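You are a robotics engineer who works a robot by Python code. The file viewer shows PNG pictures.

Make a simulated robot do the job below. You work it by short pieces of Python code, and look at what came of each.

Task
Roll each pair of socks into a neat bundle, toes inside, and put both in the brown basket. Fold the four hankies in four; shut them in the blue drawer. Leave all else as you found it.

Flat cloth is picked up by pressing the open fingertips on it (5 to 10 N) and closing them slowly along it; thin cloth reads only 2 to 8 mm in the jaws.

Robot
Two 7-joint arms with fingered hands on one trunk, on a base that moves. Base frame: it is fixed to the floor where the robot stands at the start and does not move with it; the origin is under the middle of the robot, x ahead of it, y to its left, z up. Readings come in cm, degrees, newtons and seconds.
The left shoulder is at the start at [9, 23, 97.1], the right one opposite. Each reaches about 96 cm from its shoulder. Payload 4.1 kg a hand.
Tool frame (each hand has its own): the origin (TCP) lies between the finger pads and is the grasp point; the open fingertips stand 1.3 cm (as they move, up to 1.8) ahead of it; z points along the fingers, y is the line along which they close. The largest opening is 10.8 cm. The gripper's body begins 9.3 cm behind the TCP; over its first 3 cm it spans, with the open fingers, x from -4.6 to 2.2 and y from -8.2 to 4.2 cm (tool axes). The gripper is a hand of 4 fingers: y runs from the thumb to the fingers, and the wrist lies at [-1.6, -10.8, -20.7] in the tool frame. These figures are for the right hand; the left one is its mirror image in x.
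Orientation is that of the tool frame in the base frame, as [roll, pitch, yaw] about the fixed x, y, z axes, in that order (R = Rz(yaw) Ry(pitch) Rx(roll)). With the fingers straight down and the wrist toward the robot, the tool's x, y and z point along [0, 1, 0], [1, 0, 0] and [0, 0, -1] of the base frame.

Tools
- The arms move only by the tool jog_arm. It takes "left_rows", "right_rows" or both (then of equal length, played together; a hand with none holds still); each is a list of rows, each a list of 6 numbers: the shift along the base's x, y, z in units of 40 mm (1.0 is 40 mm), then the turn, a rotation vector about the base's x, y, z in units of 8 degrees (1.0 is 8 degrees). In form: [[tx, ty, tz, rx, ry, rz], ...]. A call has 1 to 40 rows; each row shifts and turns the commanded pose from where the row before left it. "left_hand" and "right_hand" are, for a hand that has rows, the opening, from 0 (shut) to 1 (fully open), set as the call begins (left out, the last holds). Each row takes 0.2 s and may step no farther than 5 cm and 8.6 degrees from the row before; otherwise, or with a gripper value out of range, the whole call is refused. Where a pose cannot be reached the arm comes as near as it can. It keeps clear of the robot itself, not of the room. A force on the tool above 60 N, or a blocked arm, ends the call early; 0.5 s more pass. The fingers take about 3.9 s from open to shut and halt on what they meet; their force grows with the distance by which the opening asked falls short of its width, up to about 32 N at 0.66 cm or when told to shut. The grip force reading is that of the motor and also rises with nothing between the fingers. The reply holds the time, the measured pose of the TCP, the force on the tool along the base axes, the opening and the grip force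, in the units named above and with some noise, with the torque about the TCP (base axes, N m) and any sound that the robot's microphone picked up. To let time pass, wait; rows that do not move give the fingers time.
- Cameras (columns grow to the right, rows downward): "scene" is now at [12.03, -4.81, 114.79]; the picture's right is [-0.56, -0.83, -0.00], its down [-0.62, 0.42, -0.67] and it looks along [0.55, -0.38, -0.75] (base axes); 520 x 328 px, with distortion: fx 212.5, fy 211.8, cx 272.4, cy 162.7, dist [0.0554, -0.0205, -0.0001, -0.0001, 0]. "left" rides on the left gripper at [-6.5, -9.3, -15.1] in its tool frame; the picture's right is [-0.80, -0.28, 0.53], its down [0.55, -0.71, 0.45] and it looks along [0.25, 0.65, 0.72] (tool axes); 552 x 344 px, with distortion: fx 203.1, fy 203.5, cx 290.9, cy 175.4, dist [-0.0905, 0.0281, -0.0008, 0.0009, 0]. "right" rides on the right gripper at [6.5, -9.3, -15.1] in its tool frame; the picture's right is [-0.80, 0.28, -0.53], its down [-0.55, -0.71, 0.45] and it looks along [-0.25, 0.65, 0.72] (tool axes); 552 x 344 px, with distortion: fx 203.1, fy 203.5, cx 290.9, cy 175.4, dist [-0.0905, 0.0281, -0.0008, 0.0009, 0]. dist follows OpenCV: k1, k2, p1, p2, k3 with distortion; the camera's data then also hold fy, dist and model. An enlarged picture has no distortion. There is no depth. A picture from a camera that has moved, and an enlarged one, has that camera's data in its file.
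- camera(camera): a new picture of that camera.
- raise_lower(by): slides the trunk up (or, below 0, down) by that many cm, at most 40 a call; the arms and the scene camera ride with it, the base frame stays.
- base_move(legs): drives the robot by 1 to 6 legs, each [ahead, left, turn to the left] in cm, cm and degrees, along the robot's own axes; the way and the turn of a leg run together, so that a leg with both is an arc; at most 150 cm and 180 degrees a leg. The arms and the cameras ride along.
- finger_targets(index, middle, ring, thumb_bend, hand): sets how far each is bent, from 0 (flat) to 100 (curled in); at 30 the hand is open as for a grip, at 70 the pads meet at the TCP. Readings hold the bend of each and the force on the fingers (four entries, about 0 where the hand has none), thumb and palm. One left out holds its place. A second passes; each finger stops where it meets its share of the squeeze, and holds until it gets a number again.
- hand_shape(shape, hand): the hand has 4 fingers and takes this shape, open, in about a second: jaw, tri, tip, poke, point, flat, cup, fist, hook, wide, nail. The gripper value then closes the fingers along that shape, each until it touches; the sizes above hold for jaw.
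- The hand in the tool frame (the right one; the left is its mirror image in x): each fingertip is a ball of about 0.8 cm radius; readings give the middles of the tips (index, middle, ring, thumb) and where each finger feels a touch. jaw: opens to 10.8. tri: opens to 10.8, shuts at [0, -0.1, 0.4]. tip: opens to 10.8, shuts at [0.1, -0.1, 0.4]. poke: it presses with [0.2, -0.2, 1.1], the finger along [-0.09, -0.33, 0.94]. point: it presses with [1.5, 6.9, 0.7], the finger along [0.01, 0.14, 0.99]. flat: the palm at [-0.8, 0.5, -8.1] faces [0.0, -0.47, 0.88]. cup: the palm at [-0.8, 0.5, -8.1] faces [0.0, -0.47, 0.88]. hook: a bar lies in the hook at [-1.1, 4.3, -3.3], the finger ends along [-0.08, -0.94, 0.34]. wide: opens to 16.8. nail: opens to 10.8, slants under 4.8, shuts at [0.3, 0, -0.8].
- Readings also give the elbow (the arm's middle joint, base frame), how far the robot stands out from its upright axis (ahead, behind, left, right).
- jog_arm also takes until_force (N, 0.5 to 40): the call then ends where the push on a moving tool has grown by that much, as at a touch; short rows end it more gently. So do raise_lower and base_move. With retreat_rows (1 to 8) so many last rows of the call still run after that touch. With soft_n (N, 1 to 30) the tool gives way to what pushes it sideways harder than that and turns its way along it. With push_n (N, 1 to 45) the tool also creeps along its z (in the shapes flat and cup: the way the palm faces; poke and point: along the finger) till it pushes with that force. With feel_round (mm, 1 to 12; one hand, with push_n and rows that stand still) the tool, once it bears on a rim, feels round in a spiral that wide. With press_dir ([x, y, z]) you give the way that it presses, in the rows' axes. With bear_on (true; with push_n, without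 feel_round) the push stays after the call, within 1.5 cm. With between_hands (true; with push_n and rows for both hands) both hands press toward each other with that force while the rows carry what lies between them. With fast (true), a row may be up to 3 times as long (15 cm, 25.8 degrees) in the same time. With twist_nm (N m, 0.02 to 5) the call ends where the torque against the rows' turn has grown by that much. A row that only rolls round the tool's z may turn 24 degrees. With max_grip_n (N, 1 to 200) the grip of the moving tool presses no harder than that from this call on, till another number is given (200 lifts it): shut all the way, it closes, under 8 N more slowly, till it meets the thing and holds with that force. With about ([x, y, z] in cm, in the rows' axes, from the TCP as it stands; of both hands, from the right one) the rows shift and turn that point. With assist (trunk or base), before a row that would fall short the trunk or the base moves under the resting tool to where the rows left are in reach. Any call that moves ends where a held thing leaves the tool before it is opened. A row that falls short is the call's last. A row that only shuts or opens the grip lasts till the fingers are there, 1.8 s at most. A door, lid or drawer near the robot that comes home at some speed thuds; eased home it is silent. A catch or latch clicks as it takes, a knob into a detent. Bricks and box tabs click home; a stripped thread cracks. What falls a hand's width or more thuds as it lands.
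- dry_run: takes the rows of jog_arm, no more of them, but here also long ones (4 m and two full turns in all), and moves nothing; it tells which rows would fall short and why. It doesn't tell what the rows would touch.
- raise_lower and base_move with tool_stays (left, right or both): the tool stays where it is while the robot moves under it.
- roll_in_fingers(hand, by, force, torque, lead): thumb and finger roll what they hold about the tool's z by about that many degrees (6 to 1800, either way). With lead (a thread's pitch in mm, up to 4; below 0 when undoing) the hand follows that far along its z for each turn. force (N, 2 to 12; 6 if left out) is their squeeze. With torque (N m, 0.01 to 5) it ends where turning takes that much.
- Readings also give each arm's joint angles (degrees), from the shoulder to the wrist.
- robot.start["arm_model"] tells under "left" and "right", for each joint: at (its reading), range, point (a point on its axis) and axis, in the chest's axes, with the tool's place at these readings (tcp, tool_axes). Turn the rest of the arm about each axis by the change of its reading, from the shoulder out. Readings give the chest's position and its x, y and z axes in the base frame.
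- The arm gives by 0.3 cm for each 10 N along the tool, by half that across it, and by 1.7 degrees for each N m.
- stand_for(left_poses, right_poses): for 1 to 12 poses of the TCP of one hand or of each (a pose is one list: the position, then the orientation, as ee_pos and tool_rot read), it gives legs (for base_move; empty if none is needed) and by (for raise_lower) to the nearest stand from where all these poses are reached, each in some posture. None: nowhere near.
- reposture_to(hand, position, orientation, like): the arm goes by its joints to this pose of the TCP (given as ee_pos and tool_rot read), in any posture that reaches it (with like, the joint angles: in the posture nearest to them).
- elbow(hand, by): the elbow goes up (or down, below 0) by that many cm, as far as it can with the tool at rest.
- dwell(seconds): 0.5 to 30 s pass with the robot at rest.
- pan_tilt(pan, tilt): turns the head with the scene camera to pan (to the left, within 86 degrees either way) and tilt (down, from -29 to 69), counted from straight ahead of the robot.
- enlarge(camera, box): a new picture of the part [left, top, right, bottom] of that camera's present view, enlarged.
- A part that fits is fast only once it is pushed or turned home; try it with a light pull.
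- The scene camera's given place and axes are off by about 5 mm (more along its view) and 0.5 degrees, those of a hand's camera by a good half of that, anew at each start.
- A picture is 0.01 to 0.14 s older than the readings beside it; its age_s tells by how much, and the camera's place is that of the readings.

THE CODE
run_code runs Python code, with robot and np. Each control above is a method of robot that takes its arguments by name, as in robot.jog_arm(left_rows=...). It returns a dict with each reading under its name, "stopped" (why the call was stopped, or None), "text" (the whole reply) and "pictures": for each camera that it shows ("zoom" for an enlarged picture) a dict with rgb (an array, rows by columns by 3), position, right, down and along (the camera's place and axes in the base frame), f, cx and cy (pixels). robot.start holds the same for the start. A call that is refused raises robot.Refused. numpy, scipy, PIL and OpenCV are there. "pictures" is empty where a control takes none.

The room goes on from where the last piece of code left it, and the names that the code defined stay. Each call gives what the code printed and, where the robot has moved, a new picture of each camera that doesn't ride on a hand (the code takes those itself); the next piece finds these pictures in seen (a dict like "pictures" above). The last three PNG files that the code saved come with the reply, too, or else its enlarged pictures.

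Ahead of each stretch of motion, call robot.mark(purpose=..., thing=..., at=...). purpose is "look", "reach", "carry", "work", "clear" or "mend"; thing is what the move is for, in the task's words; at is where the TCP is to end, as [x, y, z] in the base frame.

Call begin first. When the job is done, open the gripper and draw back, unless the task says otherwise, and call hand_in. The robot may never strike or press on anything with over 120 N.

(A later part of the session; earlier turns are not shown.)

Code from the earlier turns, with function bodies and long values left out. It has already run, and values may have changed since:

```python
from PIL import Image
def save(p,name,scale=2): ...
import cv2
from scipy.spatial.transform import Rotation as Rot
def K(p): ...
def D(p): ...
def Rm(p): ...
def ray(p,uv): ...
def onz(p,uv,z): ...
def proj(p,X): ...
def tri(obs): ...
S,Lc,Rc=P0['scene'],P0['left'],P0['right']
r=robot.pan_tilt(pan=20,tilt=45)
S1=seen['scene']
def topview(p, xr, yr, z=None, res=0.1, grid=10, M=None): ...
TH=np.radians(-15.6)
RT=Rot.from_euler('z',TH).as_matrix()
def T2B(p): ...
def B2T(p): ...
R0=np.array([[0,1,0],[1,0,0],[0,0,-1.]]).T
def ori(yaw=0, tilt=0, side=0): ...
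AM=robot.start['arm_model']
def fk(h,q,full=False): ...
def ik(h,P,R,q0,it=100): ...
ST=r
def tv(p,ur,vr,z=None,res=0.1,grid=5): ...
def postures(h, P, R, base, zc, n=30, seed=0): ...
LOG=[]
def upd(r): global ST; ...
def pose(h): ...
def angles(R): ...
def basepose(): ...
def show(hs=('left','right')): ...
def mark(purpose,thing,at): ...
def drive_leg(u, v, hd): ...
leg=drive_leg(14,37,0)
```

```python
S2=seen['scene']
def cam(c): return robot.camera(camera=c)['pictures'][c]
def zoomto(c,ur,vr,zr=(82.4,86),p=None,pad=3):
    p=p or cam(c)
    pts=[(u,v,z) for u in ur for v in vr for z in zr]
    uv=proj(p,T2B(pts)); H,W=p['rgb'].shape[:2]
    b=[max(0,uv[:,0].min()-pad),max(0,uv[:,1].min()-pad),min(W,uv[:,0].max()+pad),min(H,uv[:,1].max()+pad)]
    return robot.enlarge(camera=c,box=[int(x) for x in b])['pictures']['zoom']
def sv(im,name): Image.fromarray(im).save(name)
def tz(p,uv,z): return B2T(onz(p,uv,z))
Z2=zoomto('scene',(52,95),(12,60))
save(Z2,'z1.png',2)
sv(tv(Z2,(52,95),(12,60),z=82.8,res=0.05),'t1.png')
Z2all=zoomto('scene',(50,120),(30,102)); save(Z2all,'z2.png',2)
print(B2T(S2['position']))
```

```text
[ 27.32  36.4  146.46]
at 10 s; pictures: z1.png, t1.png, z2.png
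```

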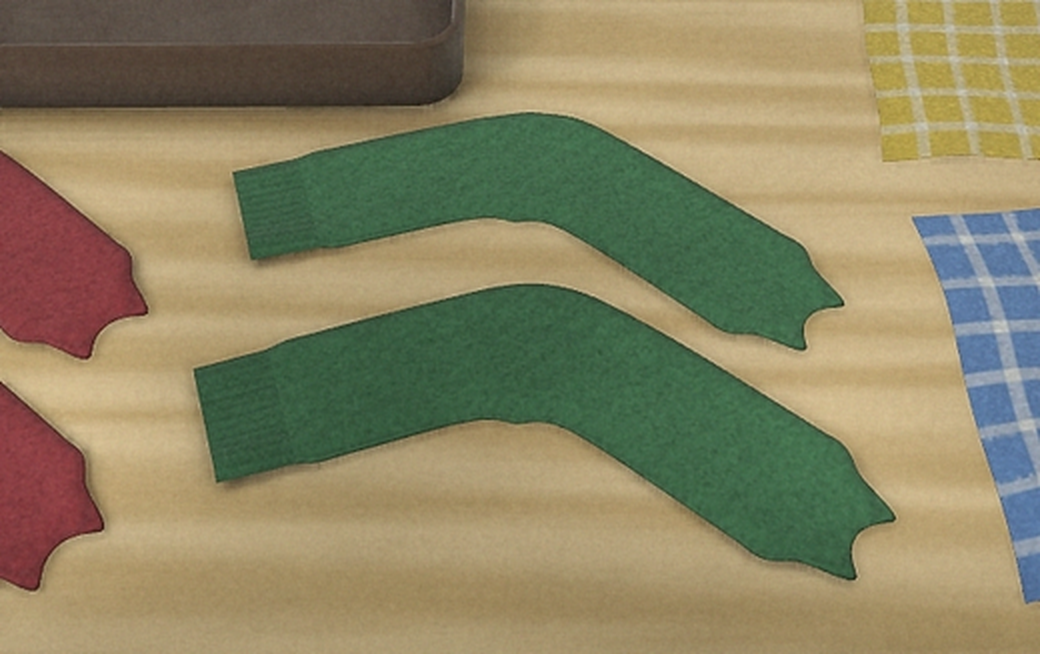

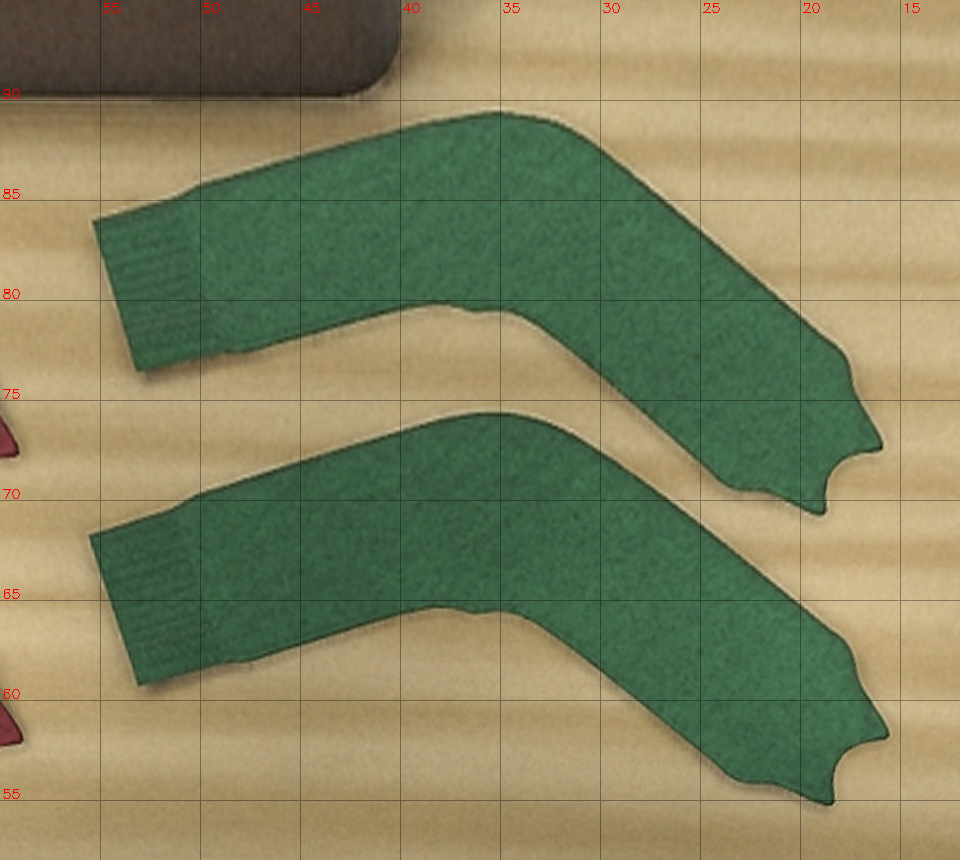

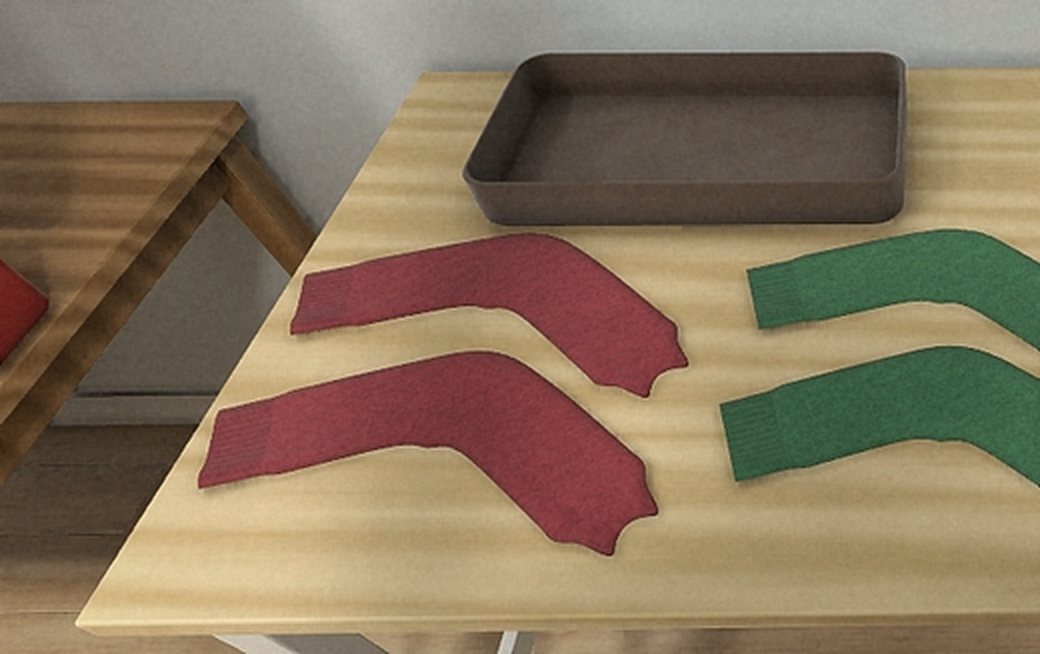

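```python
from scipy.interpolate import PchipInterpolator, CubicSpline
from scipy.spatial.transform import Slerp
def plan(paths,step=3.5,astep=7.0,ease=True,smooth=True):
    # paths: {hand:[(P,R),...]} in the table frame, equal lengths; returns dense poses per hand
    W={h:[pose(h)]+[(np.array(P,float),R) for P,R in w] for h,w in paths.items()}
    n=len(next(iter(W.values())))
    seg=[]
    for i in range(n-1):
        seg.append(max(1e-3,max(max(np.linalg.norm(w[i+1][0]-w[i][0])/step,np.degrees(Rot.from_matrix(w[i+1][1]@w[i][1].T).magnitude())/astep) for w in W.values())))
    k=np.r_[0,np.cumsum(seg)]; s=np.linspace(0,k[-1],600)
    F={}
    for h,w in W.items():
        Ps=np.array([a[0] for a in w])
        fp=PchipInterpolator(k,Ps,axis=0) if (smooth and n>2) else (lambda t,Ps=Ps:np.stack([np.interp(t,k,Ps[:,j]) for j in range(3)],-1))
        F[h]=(fp,Slerp(k,Rot.from_matrix([a[1] for a in w])))
    d=np.zeros(len(s)-1)
    for fp,fr in F.values():
        Pp=fp(s); Rr=fr(np.clip(s,0,k[-1]))
        d=np.maximum(d,np.maximum(np.linalg.norm(np.diff(Pp,axis=0),axis=1)/step,np.degrees((Rr[1:]*Rr[:-1].inv()).magnitude())/astep))
    c=np.r_[0,np.cumsum(d+1e-9)]
    N=max(1,int(np.ceil(c[-1]+(1.0 if ease and c[-1]>1.5 else 0))))
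    wts=np.ones(N)
    if ease and N>2: wts[0]=wts[-1]=0.5
    t=np.interp(np.r_[0,np.cumsum(wts)]/wts.sum()*c[-1],c,s); t=np.clip(t,0,k[-1])
    return {h:(fp(t),fr(t)) for h,(fp,fr) in F.items()}
def torows(Pp,Rr):
    return np.c_[T2B(np.diff(Pp,axis=0))/4, T2B(np.degrees((Rr[1:]*Rr[:-1].inv()).as_rotvec()))/8].tolist()
def go(left=None,right=None,step=3.5,astep=7.0,lw=None,rw=None,hold=0,pre=0,dry=False,ease=True,smooth=True,**kw):
    paths={h:w for h,w in (('left',left),('right',right)) if w is not None}
    pl=plan(paths,step,astep,ease,smooth)
    rows={h:[[0]*6]*pre+torows(*v)+[[0]*6]*hold for h,v in pl.items()}
    N=len(next(iter(rows.values())))
    if dry:
        r=robot.dry_run(**{h+'_rows':v[:40] for h,v in rows.items()}); print(N,'rows;',r['text'][:600]); return r
    for i in range(0,N,40):
        a={h+'_rows':v[i:i+40] for h,v in rows.items()}
        if lw is not None and 'left' in rows: a['left_hand']=float(np.clip(lw/10.8,0,1))
        if rw is not None and 'right' in rows: a['right_hand']=float(np.clip(rw/10.8,0,1))
        r=upd(robot.jog_arm(**a,**kw))
        notes(r)
        if r.get('stopped'): break
    return r
BASEKEYS=set(robot.start.keys())
def notes(r):
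    for ln in r['text'].split('\n'):
        if ln.split(':')[0] not in BASEKEYS and ln.strip(): print('  >>',ln)
def still(hs,n=1,w=None,**kw):
    a={h+'_rows':[[0]*6]*n for h in hs}
    if w is not None:
        for h in hs: a[h+'_hand']=float(np.clip((w[h] if isinstance(w,dict) else w)/10.8,0,1))
    r=upd(robot.jog_arm(**a,**kw)); notes(r); return r
def chest(P,R):
    C=np.array(ST['chest axes']).T; o=np.array(ST['chest position'])
    return C.T@(T2B(P)-o), C.T@RT@R
def ikT(h,P,R,q0=None):
    Pc,Rc_=chest(P,R); return ik(h,Pc,Rc_,ST[h+'_joint angles'] if q0 is None else q0)
def repost(h,P,R,like=None):
    a=dict(hand=h,position=T2B(P).tolist(),orientation=Rot.from_matrix(RT@R).as_euler('xyz',degrees=True).tolist())
    if like is not None: a['like']=[float(x) for x in like]
    r=upd(robot.reposture_to(**a)); notes(r); return r
for P,R_ in [((81.5,50,96),ori(16)),((81.5,50,84),ori(16)),((66,50,84),ori(16))]:
    print(ikT('left',P,R_,[25,20,-30,100,0,-70,10]))
for P,R_ in [((74.7,22,96),ori(-38)),((74.7,22,84),ori(-38)),((60,22,84),ori(-38))]:
    print(ikT('right',P,R_,[25,20,-30,100,0,-70,10]))
go(right=[((74.7,22.1,94),ori(-38))],dry=True)
go(left=[((81.5,50,94),ori(16))],dry=True)
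```

```text
(array([  34.64,    1.96,  -17.72,   99.27,  -10.99, -101.78,   38.9 ]), np.float64(0.00033858378307710896))
(array([ 25.8 ,   0.66, -19.71,  89.39, -14.75, -84.56,  42.07]), np.float64(0.01842856339160227))
(array([  5.67,   0.19, -28.96, 115.55, -23.62, -93.28,  40.61]), np.float64(0.0003381368779323282))
(array([  29.53,   -5.57,  -18.78,  104.12,  -29.72, -112.22,   49.68]), np.float64(0.007337121798906254))
(array([ 19.09,  -6.71, -19.75,  94.54, -31.98, -94.58,  55.89]), np.float64(0.00567218390248969))
(array([ -1.54,  -6.92, -31.39, 116.81, -41.11, -99.32,  53.33]), np.float64(0.00015891432831547956))
17 rows; right hand would fall short: row 12, 13, 14, 15, 16, 17 (row 12: joint 1, 2 at its end (1 is at the shoulder); short by 1.9 cm and 1.0 degrees; another posture of the arm reaches the last pose; with assist the robot looks for a place from which the rows are in reach)
right fingertips at the last pose, as now bent (base frame): [[82.2, -3.0, 93.7], [80.7, -4.2, 93.7], [79.3, -5.3, 94.1], [73.6, 5.9, 93.9]]
14 rows; every row is in reach
left fingertips at the last pose, as now bent (base frame): [[98.0, 25.5, 93.7], [98.1, 27.4, 93.7], [98.1, 29.2, 94.1], [85.8, 27.0, 93.9]]
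at 10 s; pictures: scene
```

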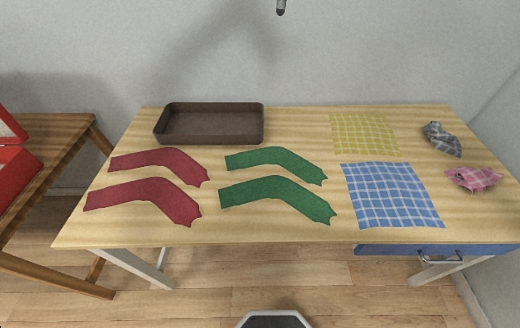

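```python
def dirv(a): return np.array([np.cos(np.radians(a)),np.sin(np.radians(a)),0])
UP=np.array([0,0,1.])
pR=np.array([75.1,22.4,0])+0.5*dirv(52+90); pL=np.array([81.7,49.3,0])+0.5*dirv(-74-90)
ql,e=ikT('left',pL+94*UP,ori(-74),[45,42,-44,94,79,-65,-31]); print(ql,e)
qr,e=ikT('right',pR+94*UP,ori(52),[25,35,-31,116,47,-75,-1]); print(qr,e)
mark('reach','far green sock, cuff',pL+92*UP)
repost('left',pL+92*UP,ori(-74),like=ql)
show(['left'])
go(right=[(pR+92*UP,ori(52))],dry=True)
```

```text
[ 49.8   41.71 -43.08  94.99  79.25 -68.22 -24.53] 0.005486661915920196
[ 32.66  34.68 -29.44 114.85  52.02 -80.33   1.4 ] 0.005390147653078118
left pos [81.23 49.18 91.95] ypr [-74.    0.2   0. ] F [ 0.4  0.3 -0.6] w 10.77 gf 0.1 ff [0.0, 0.0, 0.0, 0.0, 0.1, 0.0] q [ 48.  41. -44.  94.  78. -67. -26.] elb [ 51.  80. 110.]
t 15.1 base [13.99 36.52 -0.5 ] chest z 126.08
17 rows; every row is in reach
right fingertips at the last pose, as now bent (base frame): [[82.4, 6.4, 91.7], [83.6, 4.9, 91.7], [84.7, 3.4, 92.1], [73.5, -2.2, 91.9]]
at 15 s; pictures: scene
```

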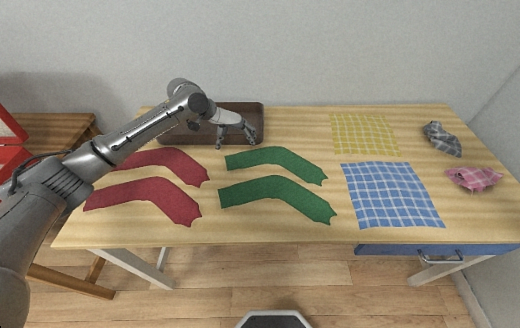

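```python
mark('reach','far green sock, toe',pR+92*UP)
go(right=[(pR+92*UP,ori(52))],rw=5.5,step=4.5,astep=8)
show()
def markpts(p,pts,col=(255,0,0),scale=2):
    im=np.array(Image.fromarray(p['rgb']).resize((p['rgb'].shape[1]*scale,p['rgb'].shape[0]*scale),Image.LANCZOS))
    for uv in proj(p,T2B(pts)):
        cv2.circle(im,(int((uv[0]+.5)*scale),int((uv[1]+.5)*scale)),4,col,1)
    return im
def tips(h):
    P,R_=pose(h); return P+np.array(ST[h+'_fingertips'])@R_.T
CL=cam('left'); CR=cam('right')
sv(markpts(CL,[pL+82.8*UP,(84,55.4,82.8),(76.4,53.2,82.8)]+list(tips('left'))),'l.png')
sv(markpts(CR,[pR+82.8*UP,(69.3,18.8,82.8),(72.6,15.9,82.8)]+list(tips('right'))),'r.png')
ZR=zoomto('right',(66,84),(13,30),(82.4,83)); save(ZR,'z.png',2)
print(ST['right_fingertips'])
```

```text
>> right joints allow a turn about the tool's z of: [90.0, -190.0]
left pos [81.23 49.24 91.97] ypr [-74.    0.2   0. ] F [-1.3 -0.6  0.2] w 10.77 gf 0.0 ff [0.1, 0.0, 0.0, 0.1, 0.0, 0.1] q [ 48.  41. -43.  95.  78. -67. -25.] elb [ 51.  80. 110.]
right pos [74.65 22.82 92.12] ypr [51.9  0.  -0.1] F [0.7 0.2 1.3] w 5.48 gf 0.0 ff [0.0, 0.1, 0.1, 0.0, 0.0, 0.1] q [ 40.  48. -47. 116.  55. -64.  11.] elb [ 45. -11. 108.]
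t 19.7 base [13.99 36.52 -0.5 ] chest z 126.15
[[0.89, 3.47, 0.52], [-1.02, 3.46, 0.44], [-2.63, 3.57, 0.05], [-0.36, -3.66, 0.32]]
at 20 s; pictures: scene, l.png, r.png, z.png
```

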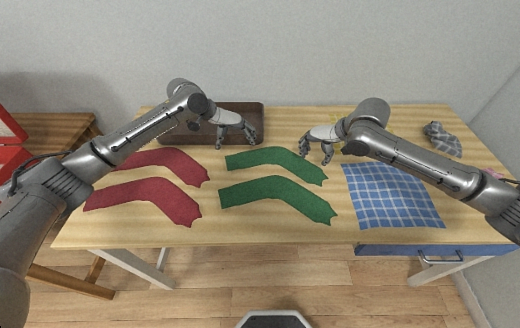

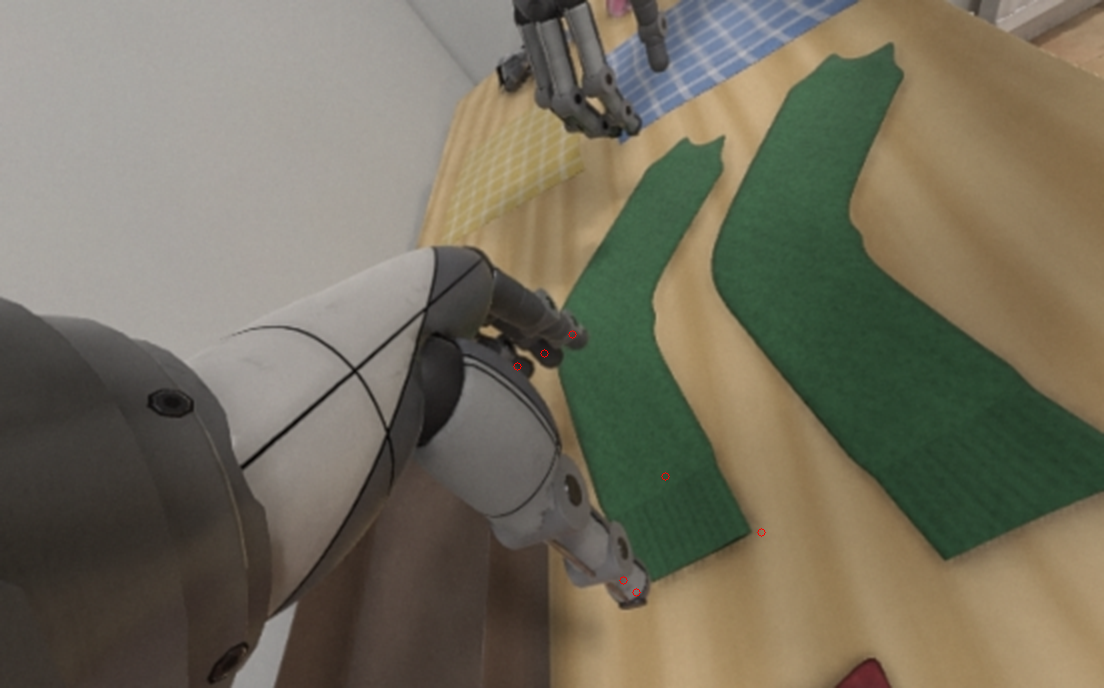

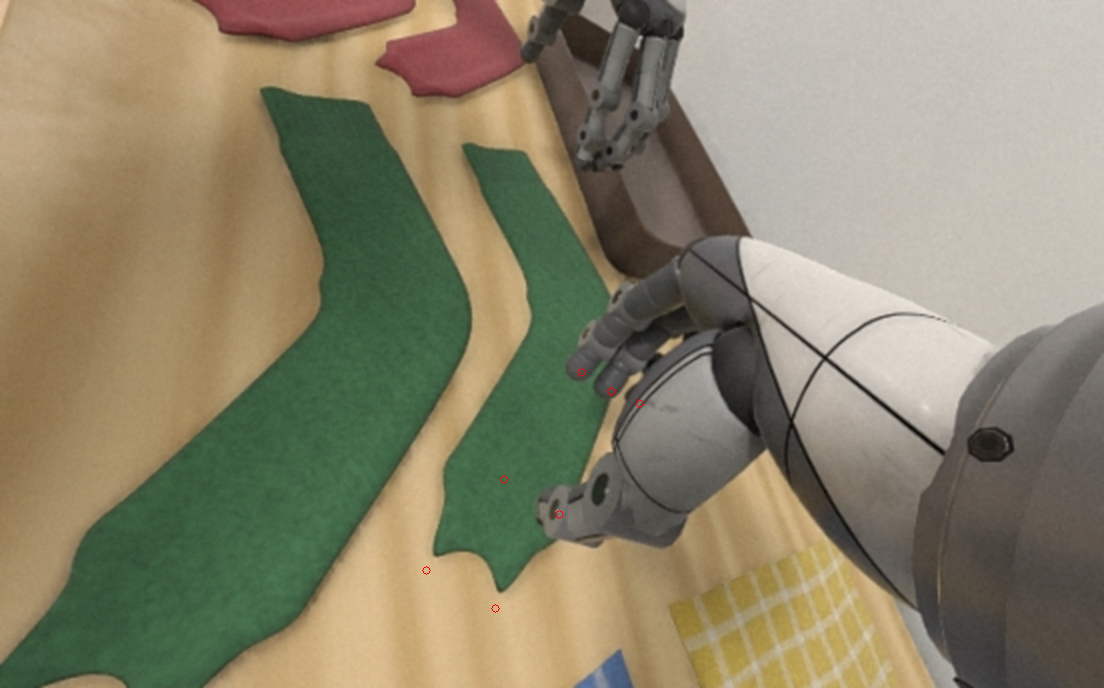

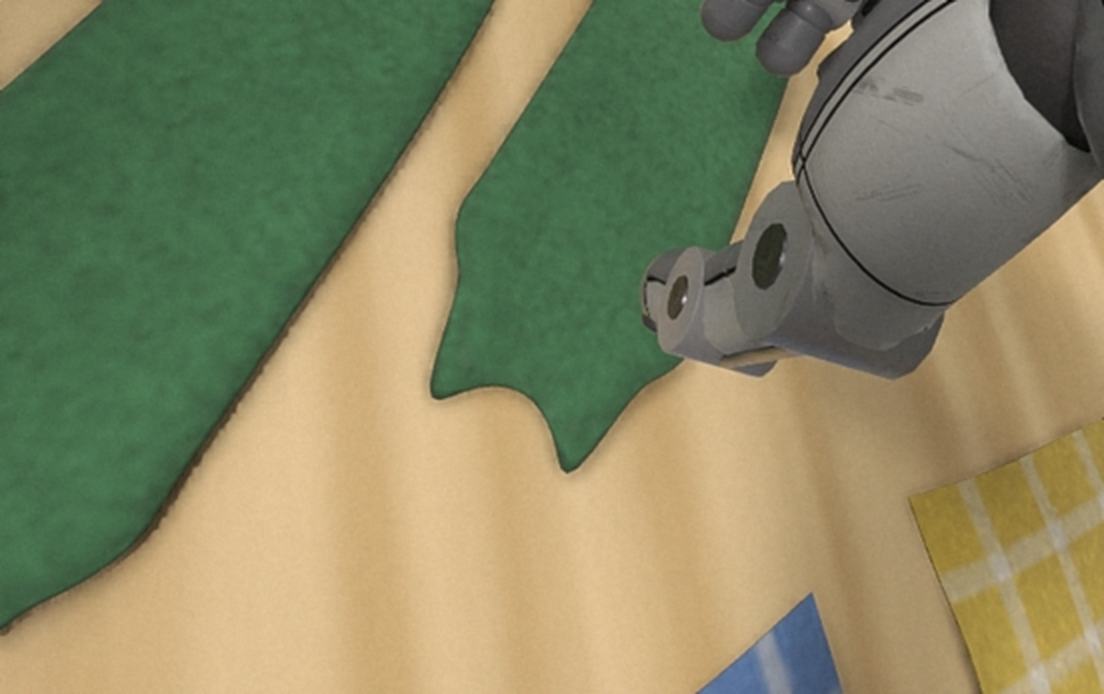

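```python
from scipy.optimize import least_squares
def h2(u,v): return ((u+0.5)/2-0.5,(v+0.5)/2-0.5)
OBS={ # name: list of (camera name, picture, uv)
'fc_near':[('scene',Z2,h2(252,260)),('left',CL,h2(750,531)),('right',CR,h2(464,143))],
'fc_far':[('scene',Z2,h2(233,172)),('right',CR,h2(527,153))],
'nc_far':[('scene',Z2,h2(194,370)),('left',CL,h2(946,559)),('right',CR,h2(368,103)),('left',Lc,h2(404,531))],
'nc_near':[('scene',Z2,h2(217,483)),('right',CR,h2(262,88)),('left',Lc,h2(405,593))],
'ft_near':[('scene',Z2,h2(805,350)),('left',CL,h2(723,137)),('right',CR,h2(436,554)),('left',Lc,h2(670,458))],
'ft_far':[('scene',Z2,h2(843,304)),('left',CL,h2(686,138)),('right',CR,h2(501,591)),('left',Lc,h2(694,413)),('scene',S,h2(274,200))],
'nt_near':[('scene',Z2,h2(855,580)),('left',CL,h2(892,43)),('left',Lc,h2(707,650)),('scene',S,h2(236,294))],
'nt_far':[('scene',Z2,h2(895,519)),('left',Lc,h2(736,592)),('scene',S,h2(267,267))],
'y_nl':[('scene',Z2,h2(882,161)),('right',CR,h2(670,604)),('left',Lc,h2(716,294))],
'b_fl':[('scene',Z2,h2(913,217)),('right',CR,h2(621,650)),('left',Lc,h2(738,328)),('scene',S,h2(324,169))],
'b_nl':[('scene',S,h2(327,283)),('left',Lc,h2(850,668))],
'b_fr':[('scene',S,h2(496,145)),('left',Lc,h2(1087,193)),('right',Rc,h2(506,65))],
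'b_nr':[('scene',S,h2(548,237)),('right',Rc,h2(249,90))],
}
CAL={c:np.zeros(6) for c in ['scene','left','right']}
def fix(p,c,cal=None):
    x=(cal or CAL)[c]; q=dict(p); M=Rm(p)
    U,_,Vt=np.linalg.svd(M); M=U@Vt
    q['position']=np.array(p['position'])+x[:3]@M
    M2=Rot.from_rotvec(np.radians(x[3:])).as_matrix()@M
    q['right'],q['down'],q['along']=M2
    return q
names=list(OBS); cs=['scene','left','right']
def resid(x):
    cal={c:x[6*i:6*i+6] for i,c in enumerate(cs)}; X=x[18:].reshape(-1,3); res=[]
    for n,P in zip(names,X):
        for c,p,uv in OBS[n]: res+=list((proj(fix(p,c,cal),P)[0]-uv)/0.5)
    res+=list(cal['scene']/[.4,.4,.7,.4,.4,.4])+list(cal['left']/[.2,.2,.35,.25,.25,.25])+list(cal['right']/[.2,.2,.35,.25,.25,.25])
    hk=[X[i][2] for i,n in enumerate(names) if n[0] in 'yb']; res+=list((np.array(hk)-np.mean(hk))/0.1)
    return np.array(res)
x0=np.r_[np.zeros(18),np.concatenate([tri([(p,uv) for c,p,uv in OBS[n]])[0] for n in names])]
sol=least_squares(resid,x0,loss='soft_l1'); print(np.sqrt(np.mean(resid(x0)**2)),np.sqrt(np.mean(sol.fun**2)))
CAL={c:sol.x[6*i:6*i+6] for i,c in enumerate(cs)}; print(CAL)
for n,P in zip(names,sol.x[18:].reshape(-1,3)): print(n,B2T(P))
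```

```text
3.398840457691753 0.7601871197703159
{'scene': array([-0.41,  0.32,  1.22, -0.39, -0.31, -0.17]), 'left': array([-0.02, -0.16, -0.17, -0.1 ,  0.26, -0.  ]), 'right': array([ 0.09,  0.38, -0.12,  0.35,  0.01, -0.01])}
fc_near [76.95 52.91 82.73]
fc_far [84.75 55.2  82.27]
nc_far [68.9  55.38 82.37]
nc_near [61.35 52.93 82.65]
ft_near [70.02 18.9  82.13]
ft_far [73.28 15.99 82.26]
nt_near [55.42 18.6  82.21]
nt_far [58.92 15.75 82.2 ]
y_nl [85.45 11.04 81.99]
b_fl [80.42 10.04 82.01]
b_nl [54.19  9.8  82.05]
b_fr [ 80.83 -15.75  82.  ]
b_nr [ 54.58 -15.91  81.95]
at 20 s; pictures: none, as the robot has not moved
```

```python
ZT=82.0
def cam(c): return fix(robot.camera(camera=c)['pictures'][c],c)
def zoomto(c,ur,vr,zr=(82,86),p=None,pad=3):
    p=p or cam(c)
    pts=[(u,v,z) for u in ur for v in vr for z in zr]
    uv=proj(p,T2B(pts)); H,W=p['rgb'].shape[:2]
    uv=uv[uv[:,0]>-9000]
    b=[max(0,uv[:,0].min()-pad),max(0,uv[:,1].min()-pad),min(W,uv[:,0].max()+pad),min(H,uv[:,1].max()+pad)]
    return fix(robot.enlarge(camera=c,box=[int(x) for x in b])['pictures']['zoom'],c)
pR=np.array([75.5,22.4,0])+0.5*dirv(52+90); pL=np.array([82.3,49.1,0])+0.5*dirv(-74-90)
mark('reach','far green sock',pR+83.5*UP)
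go(left=[(pL+84.6*UP,ori(-74))],right=[(pR+84.6*UP,ori(52))],lw=5.5,step=1.0)
show()
still(['left','right'],5,push_n=6)
show(); print(tips('left'),tips('right'))
```

```text
>> left joints allow a turn about the tool's z of: [80.0, -210.0]
  >> right joints allow a turn about the tool's z of: [130.0, -190.0]
left pos [81.77 48.93 84.62] ypr [-74.   -0.3  -0.3] F [-0.7  1.3 -0.4] w 5.48 gf 0.0 ff [0.1, 0.1, 0.0, 0.1, 0.0, 0.0] q [ 45.  37. -46.  87.  76. -62. -32.] elb [ 51.  78. 107.]
right pos [75.04 22.72 84.61] ypr [51.9  0.1 -0.1] F [ 1.9 -1.5  1.9] w 5.48 gf 0.2 ff [0.0, 0.1, 0.0, 0.1, 0.0, 0.0] q [ 35.  44. -50. 108.  51. -57.   7.] elb [ 44. -10. 105.]
t 22.0 base [13.99 36.52 -0.5 ] chest z 126.15
  >> left_mean force: [-0.72, 0.13, 0.44]
  >> right_mean force: [2.01, -1.8, 1.2]
  >> left joints allow a turn about the tool's z of: [70.0, -210.0]
  >> right joints allow a turn about the tool's z of: [130.0, -190.0]
left pos [81.84 48.92 83.61] ypr [-74.   -0.2  -0.2] F [-0.6  0.   0.2] w 5.48 gf 0.1 ff [0.1, 0.0, 0.0, 0.0, 0.0, 0.1] q [ 45.  36. -46.  86.  76. -62. -33.] elb [ 50.  77. 106.]
right pos [75.06 22.72 84.06] ypr [51.9  0.1 -0.1] F [ 3.1 -0.9  1.3] w 5.48 gf 0.0 ff [0.0, 0.0, 0.0, 0.0, 0.0, 0.1] q [ 35.  44. -50. 108.  50. -57.   6.] elb [ 44. -10. 104.]
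t 23.4 base [13.99 36.52 -0.5 ] chest z 126.15
[[82.06 45.35 83.25]
 [83.76 45.93 83.3 ]
 [85.42 46.17 83.61]
 [81.13 52.37 83.35]] [[76.51 26.   83.53]
 [78.   24.82 83.62]
 [79.34 23.91 84.01]
 [73.09 19.62 83.75]]
at 23 s; pictures: scene
```

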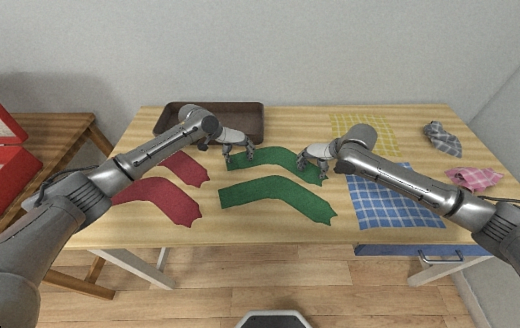

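```python
still(['left','right'],8,push_n=7)
show(); print(tips('left'),tips('right'))
```

```text
>> left_mean force: [-1.26, 0.11, 5.6]
  >> right_mean force: [1.68, -1.14, 3.03]
  >> left joints allow a turn about the tool's z of: [70.0, -200.0]
  >> right joints allow a turn about the tool's z of: [130.0, -190.0]
left pos [81.77 48.93 83.3 ] ypr [-74.   -0.5  -0.1] F [-1.4  0.   7. ] w 5.45 gf 0.0 ff [0.0, 0.1, 0.1, 0.0, 0.0, 0.0] q [ 44.  36. -46.  85.  76. -61. -34.] elb [ 50.  77. 106.]
right pos [75.09 22.75 83.39] ypr [51.9 -0.3 -0.1] F [ 2.1 -0.5  6.4] w 5.51 gf 0.1 ff [0.0, 0.0, 0.0, 0.1, 0.0, 0.0] q [ 35.  43. -50. 107.  50. -56.   6.] elb [ 44. -10. 104.]
t 25.3 base [13.99 36.52 -0.5 ] chest z 126.16
[[81.87 45.39 82.94]
 [83.67 45.91 82.91]
 [85.35 46.18 83.33]
 [81.14 52.53 82.94]] [[76.54 25.95 82.98]
 [78.03 24.85 82.97]
 [79.36 23.94 83.36]
 [73.11 19.65 83.05]]
at 25 s; pictures: scene
```

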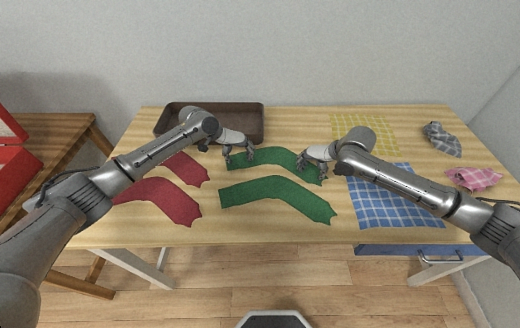

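```python
mark('reach','far green sock',pR+2.3*dirv(52)+83.4*UP)
def slide_rows(d,n,extra=0): return [list(T2B(d)/4/n)+[0,0,0]]*n+[[0]*6]*extra
r=upd(robot.jog_arm(left_rows=slide_rows(2.3*dirv(-74),9,4),right_rows=slide_rows(2.3*dirv(52),9,4),left_hand=0,right_hand=0,push_n=7)); notes(r)
show(); print(tips('left'),tips('right'))
def handzoom(h,half=7,name=None,scale=2):
    P,_=pose(h); z=zoomto(h,(P[0]-half,P[0]+half),(P[1]-half,P[1]+half),(min(P[2],P[2]-2),P[2]+3))
    save(z,name or h[0]+'.png',scale); return z
handzoom('left'); handzoom('right')
save(zoomto('scene',(52,95),(12,60)),'z.png',2)
```

```text
>> left_mean force: [-0.45, 0.53, 7.56]
  >> right_mean force: [1.97, -0.04, 7.35]
  >> left joints allow a turn about the tool's z of: [60.0, -190.0]
  >> right joints allow a turn about the tool's z of: [130.0, -180.0]
left pos [82.44 46.64 83.37] ypr [-73.9  -0.1   0.1] F [-1.3  0.8  7.2] w 0.0 gf 32.3 ff [0.1, 0.0, 0.0, 0.1, 0.0, 0.1] q [ 46.  33. -47.  83.  74. -61. -32.] elb [ 51.  76. 106.]
right pos [76.45 24.55 83.43] ypr [52.  -0.1 -0.1] F [1.3 0.5 6.2] w 0.0 gf 32.2 ff [0.0, 0.0, 0.0, 0.0, 0.0, 0.1] q [ 37.  40. -51. 104.  50. -56.   6.] elb [ 45.  -8. 104.]
t 28.4 base [13.99 36.52 -0.5 ] chest z 126.15
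[[81.66 46.26 82.96]
 [83.28 46.56 82.86]
 [85.04 47.34 83.27]
 [82.07 47.91 82.98]] [[75.91 25.39 82.92]
 [77.76 23.82 83.05]
 [78.54 22.78 83.39]
 [76.06 24.24 83.05]]
at 29 s; pictures: scene, l.png, r.png, z.png
```

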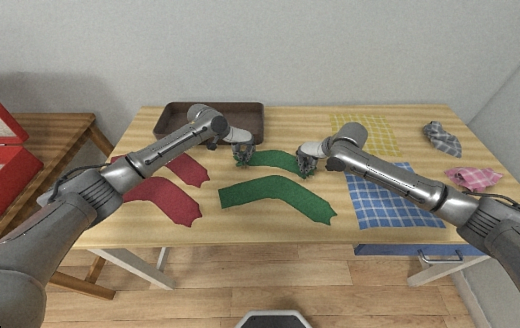

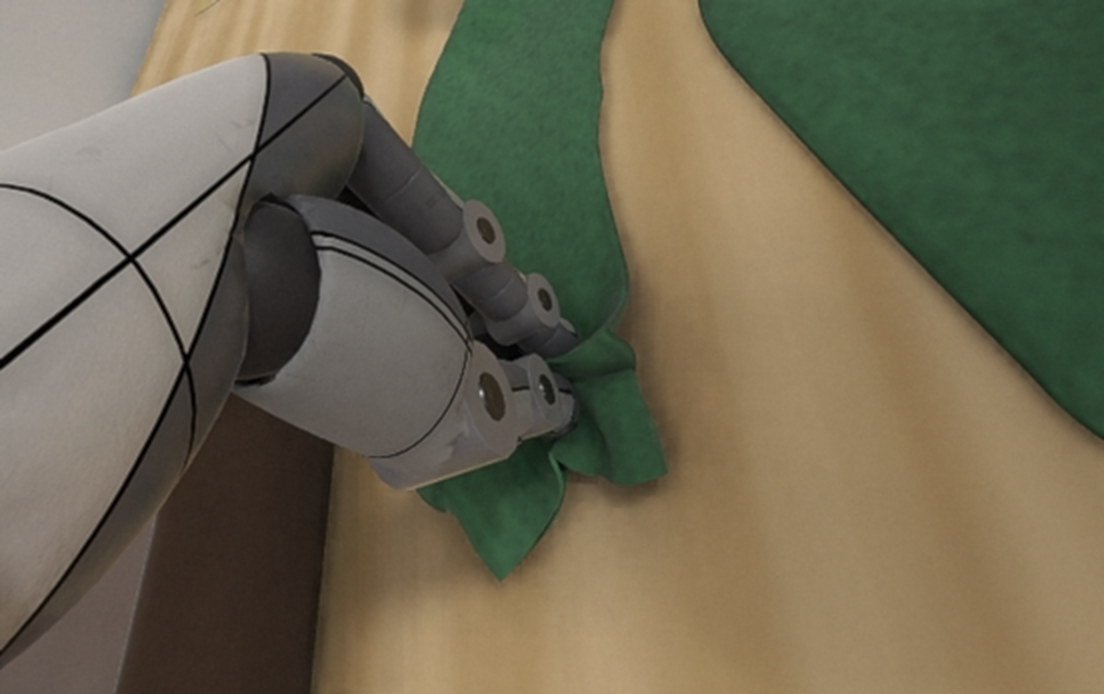

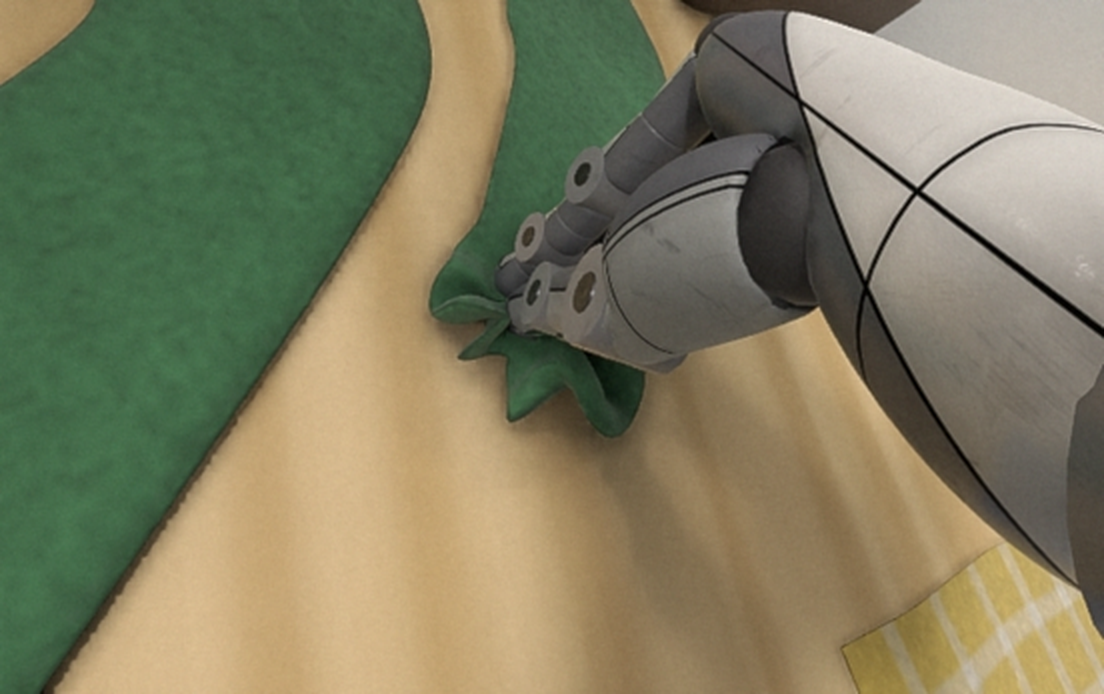

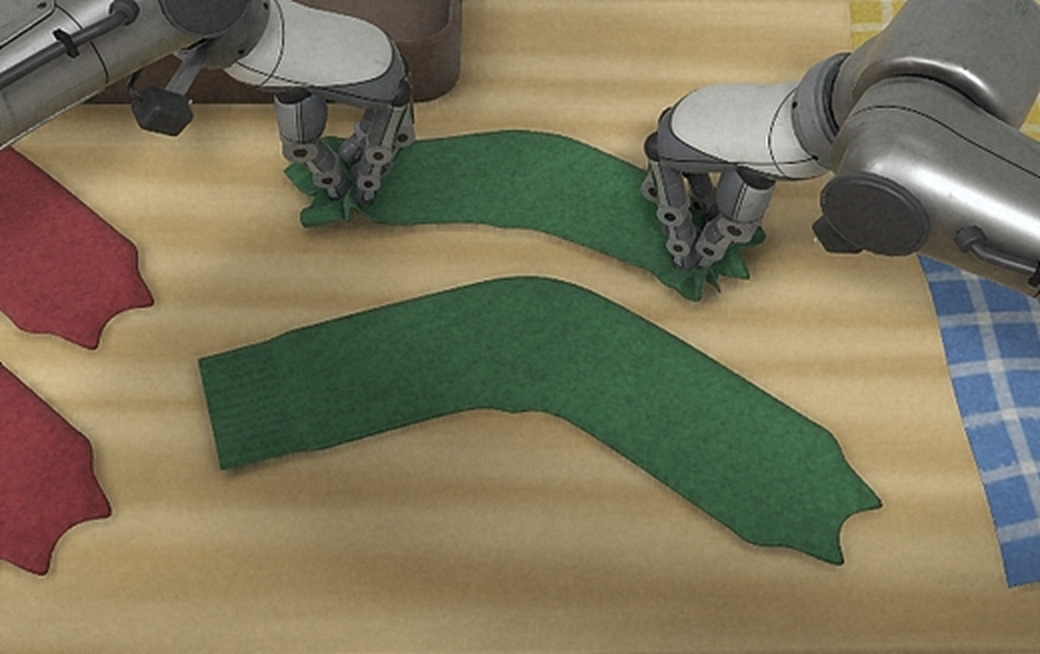

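```python
PL0,_=pose('left'); PR0,_=pose('right')
dL=np.array([-15.7,0.1,0]); dR=np.array([-14.5,-0.3,0])
mark('carry','far green sock onto the near one',PR0+dR+0.5*UP)
go(left=[(PL0+0.1*dL+4*UP,ori(-74)),(PL0+0.55*dL+6.5*UP,ori(-74))],right=[(PR0+0.1*dR+4*UP,ori(52)),(PR0+0.55*dR+6.5*UP,ori(52))],step=1.5)
show()
save(cam('left'),'l.png'); save(cam('right'),'r.png')
save(zoomto('scene',(52,95),(12,60)),'z.png',2)
```

```text
>> left joints allow a turn about the tool's z of: [170.0, -110.0]
  >> right joints allow a turn about the tool's z of: [80.0, -210.0]
left pos [73.8  46.75 89.49] ypr [-74.   -0.1  -0.1] F [ 1.  1. -1.] w 0.0 gf 31.5 ff [0.0, 0.1, 0.0, 0.0, 0.0, 0.0] q [ 40.  42. -45. 109.  69. -66. -15.] elb [ 48.  81. 106.]
right pos [68.55 24.34 89.76] ypr [51.9  0.  -0.1] F [ 1.9 -0.9 -0.4] w 0.0 gf 2.7 ff [0.0, 0.0, 0.1, 0.0, 0.0, 0.1] q [ 33.  47. -48. 124.  46. -65.  17.] elb [ 42. -12. 105.]
t 31.3 base [13.99 36.52 -0.5 ] chest z 126.15
at 31 s; pictures: scene, l.png, r.png, z.png
```

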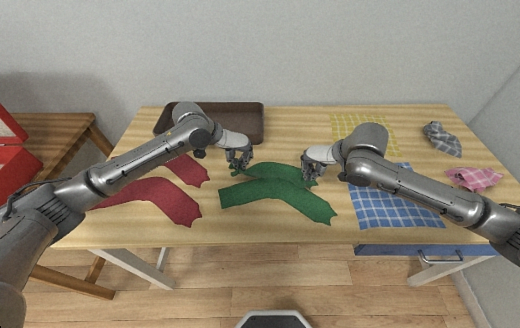

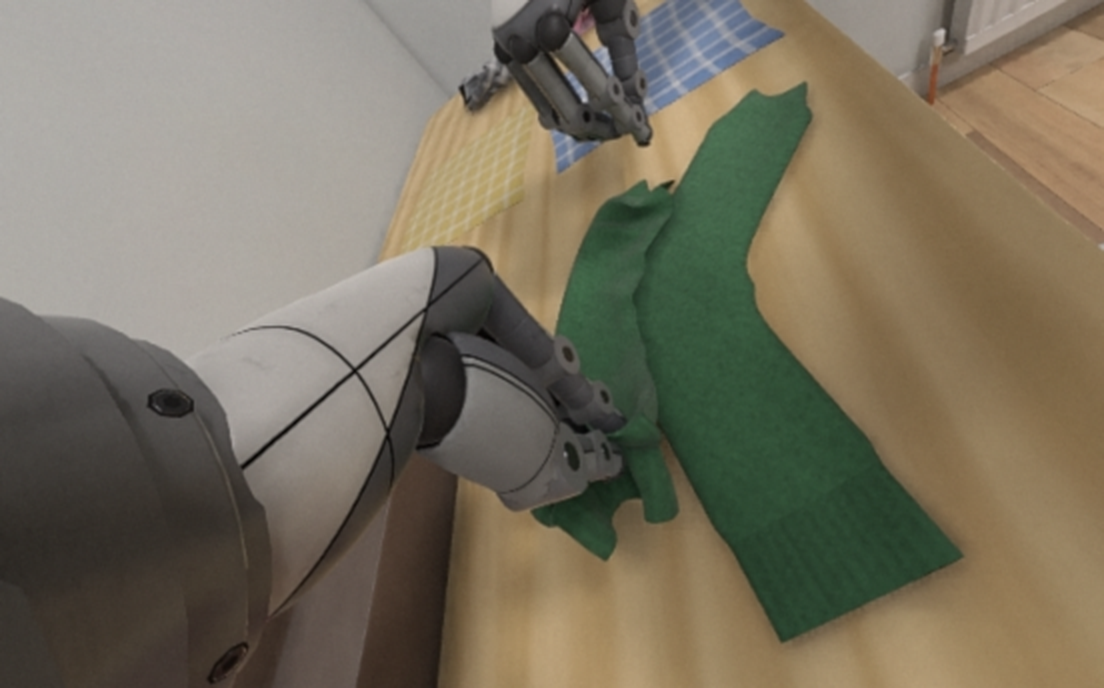

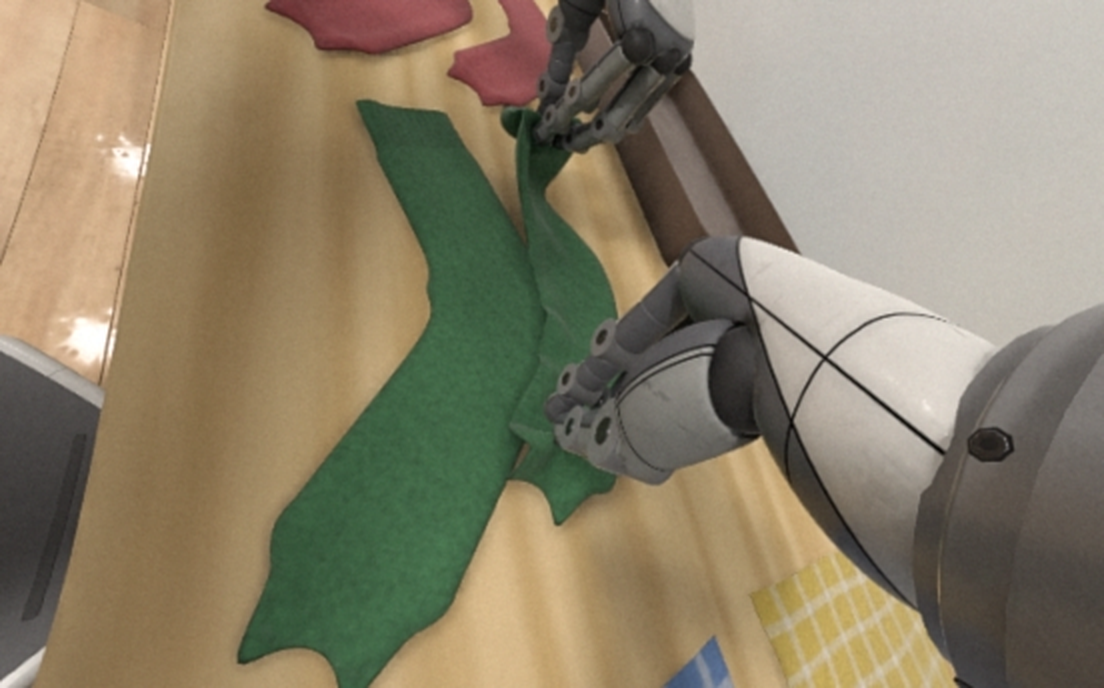

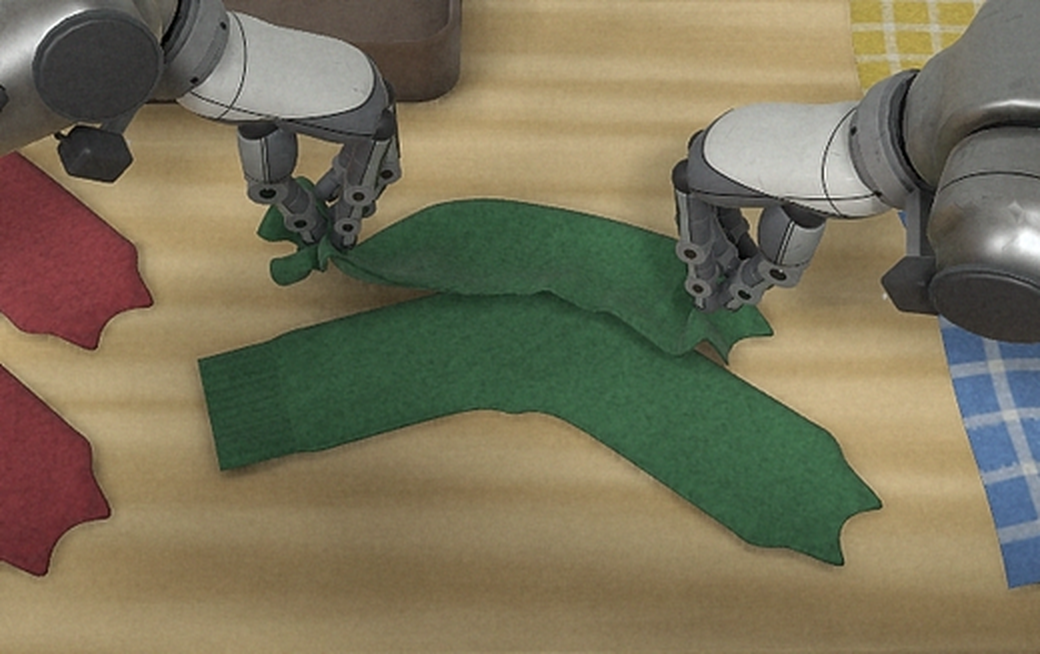

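```python
for L in LOG[-3:]:
    for h in ['left','right']: print(h,L[h+'_fingertips'],L[h+'_bend'],L[h+'_gripper_width'],L[h+'_gripper_force'])
print(ST['text'])
a=zoomto('right',(76,88),(42,54),(86,92)); save(a,'a.png',2)
b=zoomto('left',(64,82),(17,36),(82,84)); save(b,'b.png',2)
Z=zoomto('scene',(52,95),(12,60)); c=zoomto('right',(62,82),(15,38),(82,83))
sv(np.hstack([tv(Z,(52,90),(12,58),z=82.5,res=0.07),tv(cam('right'),(52,90),(12,58),z=82.5,res=0.07)]),'t.png')
```

```text
left [[-0.88, 3.43, 0.39], [0.99, 3.43, 0.42], [2.68, 3.63, 0.0], [0.38, -3.64, 0.33]] [50.0, 50.0, 50.0, 49.0] 5.45 0.0
right [[0.83, 3.41, 0.43], [-1.02, 3.46, 0.44], [-2.63, 3.57, 0.05], [-0.36, -3.66, 0.32]] [50.0, 50.0, 49.0, 49.0] 5.51 0.1
left [[-0.86, 0.15, 0.41], [0.78, 0.31, 0.51], [2.69, 0.05, 0.1], [-0.01, -1.33, 0.39]] [70.0, 71.0, 72.0, 68.0] 0.0 32.3
right [[0.94, 0.32, 0.51], [-1.48, 0.22, 0.38], [-2.74, -0.11, 0.04], [0.12, -0.49, 0.38]] [69.0, 71.0, 72.0, 70.0] 0.0 32.2
left [[-0.86, 0.15, 0.41], [0.81, 0.28, 0.49], [2.69, 0.05, 0.1], [0.0, -1.18, 0.34]] [70.0, 71.0, 72.0, 68.0] 0.0 31.5
right [[0.95, 0.7, 0.61], [-1.06, -0.18, 0.09], [-2.69, 0.39, 0.1], [0.2, -0.2, 0.18]] [66.0, 73.0, 71.0, 70.0] 0.0 2.7
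time_s: 31.3
left_ee_pos: [83.65, 25.18, 89.49]
left_tool_rot: [179.9, 0.1, 0.4]
left_wrist_force: [1.2, 0.7, -1.0]
left_ft_torque: [-0.09, 0.1, 0.0]
left_gripper_width: 0.0
left_gripper_force: 31.5
left_shape: jaw
left_bend: [70.0, 71.0, 72.0, 68.0]
left_finger forces: [0.0, 0.1, 0.0, 0.0, 0.0, 0.0]
left_fingertips: [[-0.86, 0.15, 0.41], [0.81, 0.28, 0.49], [2.69, 0.05, 0.1], [0.0, -1.18, 0.34]]
left_joint angles: [40.3, 42.2, -45.0, 109.2, 68.8, -65.7, -15.3]
left_elbow: [67.7, 65.7, 106.3]
right_ee_pos: [72.57, 5.01, 89.76]
right_tool_rot: [-180.0, 0.1, 126.3]
right_wrist_force: [1.6, -1.4, -0.4]
right_ft_torque: [0.22, 0.26, 0.17]
right_gripper_width: 0.0
right_gripper_force: 2.7
right_shape: jaw
right_bend: [66.0, 73.0, 71.0, 70.0]
right_finger forces: [0.0, 0.0, 0.1, 0.0, 0.0, 0.1]
right_fingertips: [[0.95, 0.7, 0.61], [-1.06, -0.18, 0.09], [-2.69, 0.39, 0.1], [0.2, -0.2, 0.18]]
right_joint angles: [32.7, 47.2, -48.4, 124.4, 46.1, -65.2, 17.2]
right_elbow: [37.3, -22.7, 105.0]
left joints allow a turn about the tool's z of: [170.0, -110.0]
right joints allow a turn about the tool's z of: [80.0, -210.0]
trunk travel left (down, up): [-76.8, 17.2]
robot x, y, heading: [23.29, 31.41, -16.1]
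stands out: [65.0, 29.0, 53.0, 56.0]
chest position: [23.82, 31.53, 126.15]
chest axes: [[0.9607, -0.2776, -0.0039], [0.2776, 0.9607, 0.0001], [0.0037, -0.0012, 1.0]]
head pan, tilt: [0.1, 50.1]
at 31 s; pictures: a.png, b.png, t.png
```

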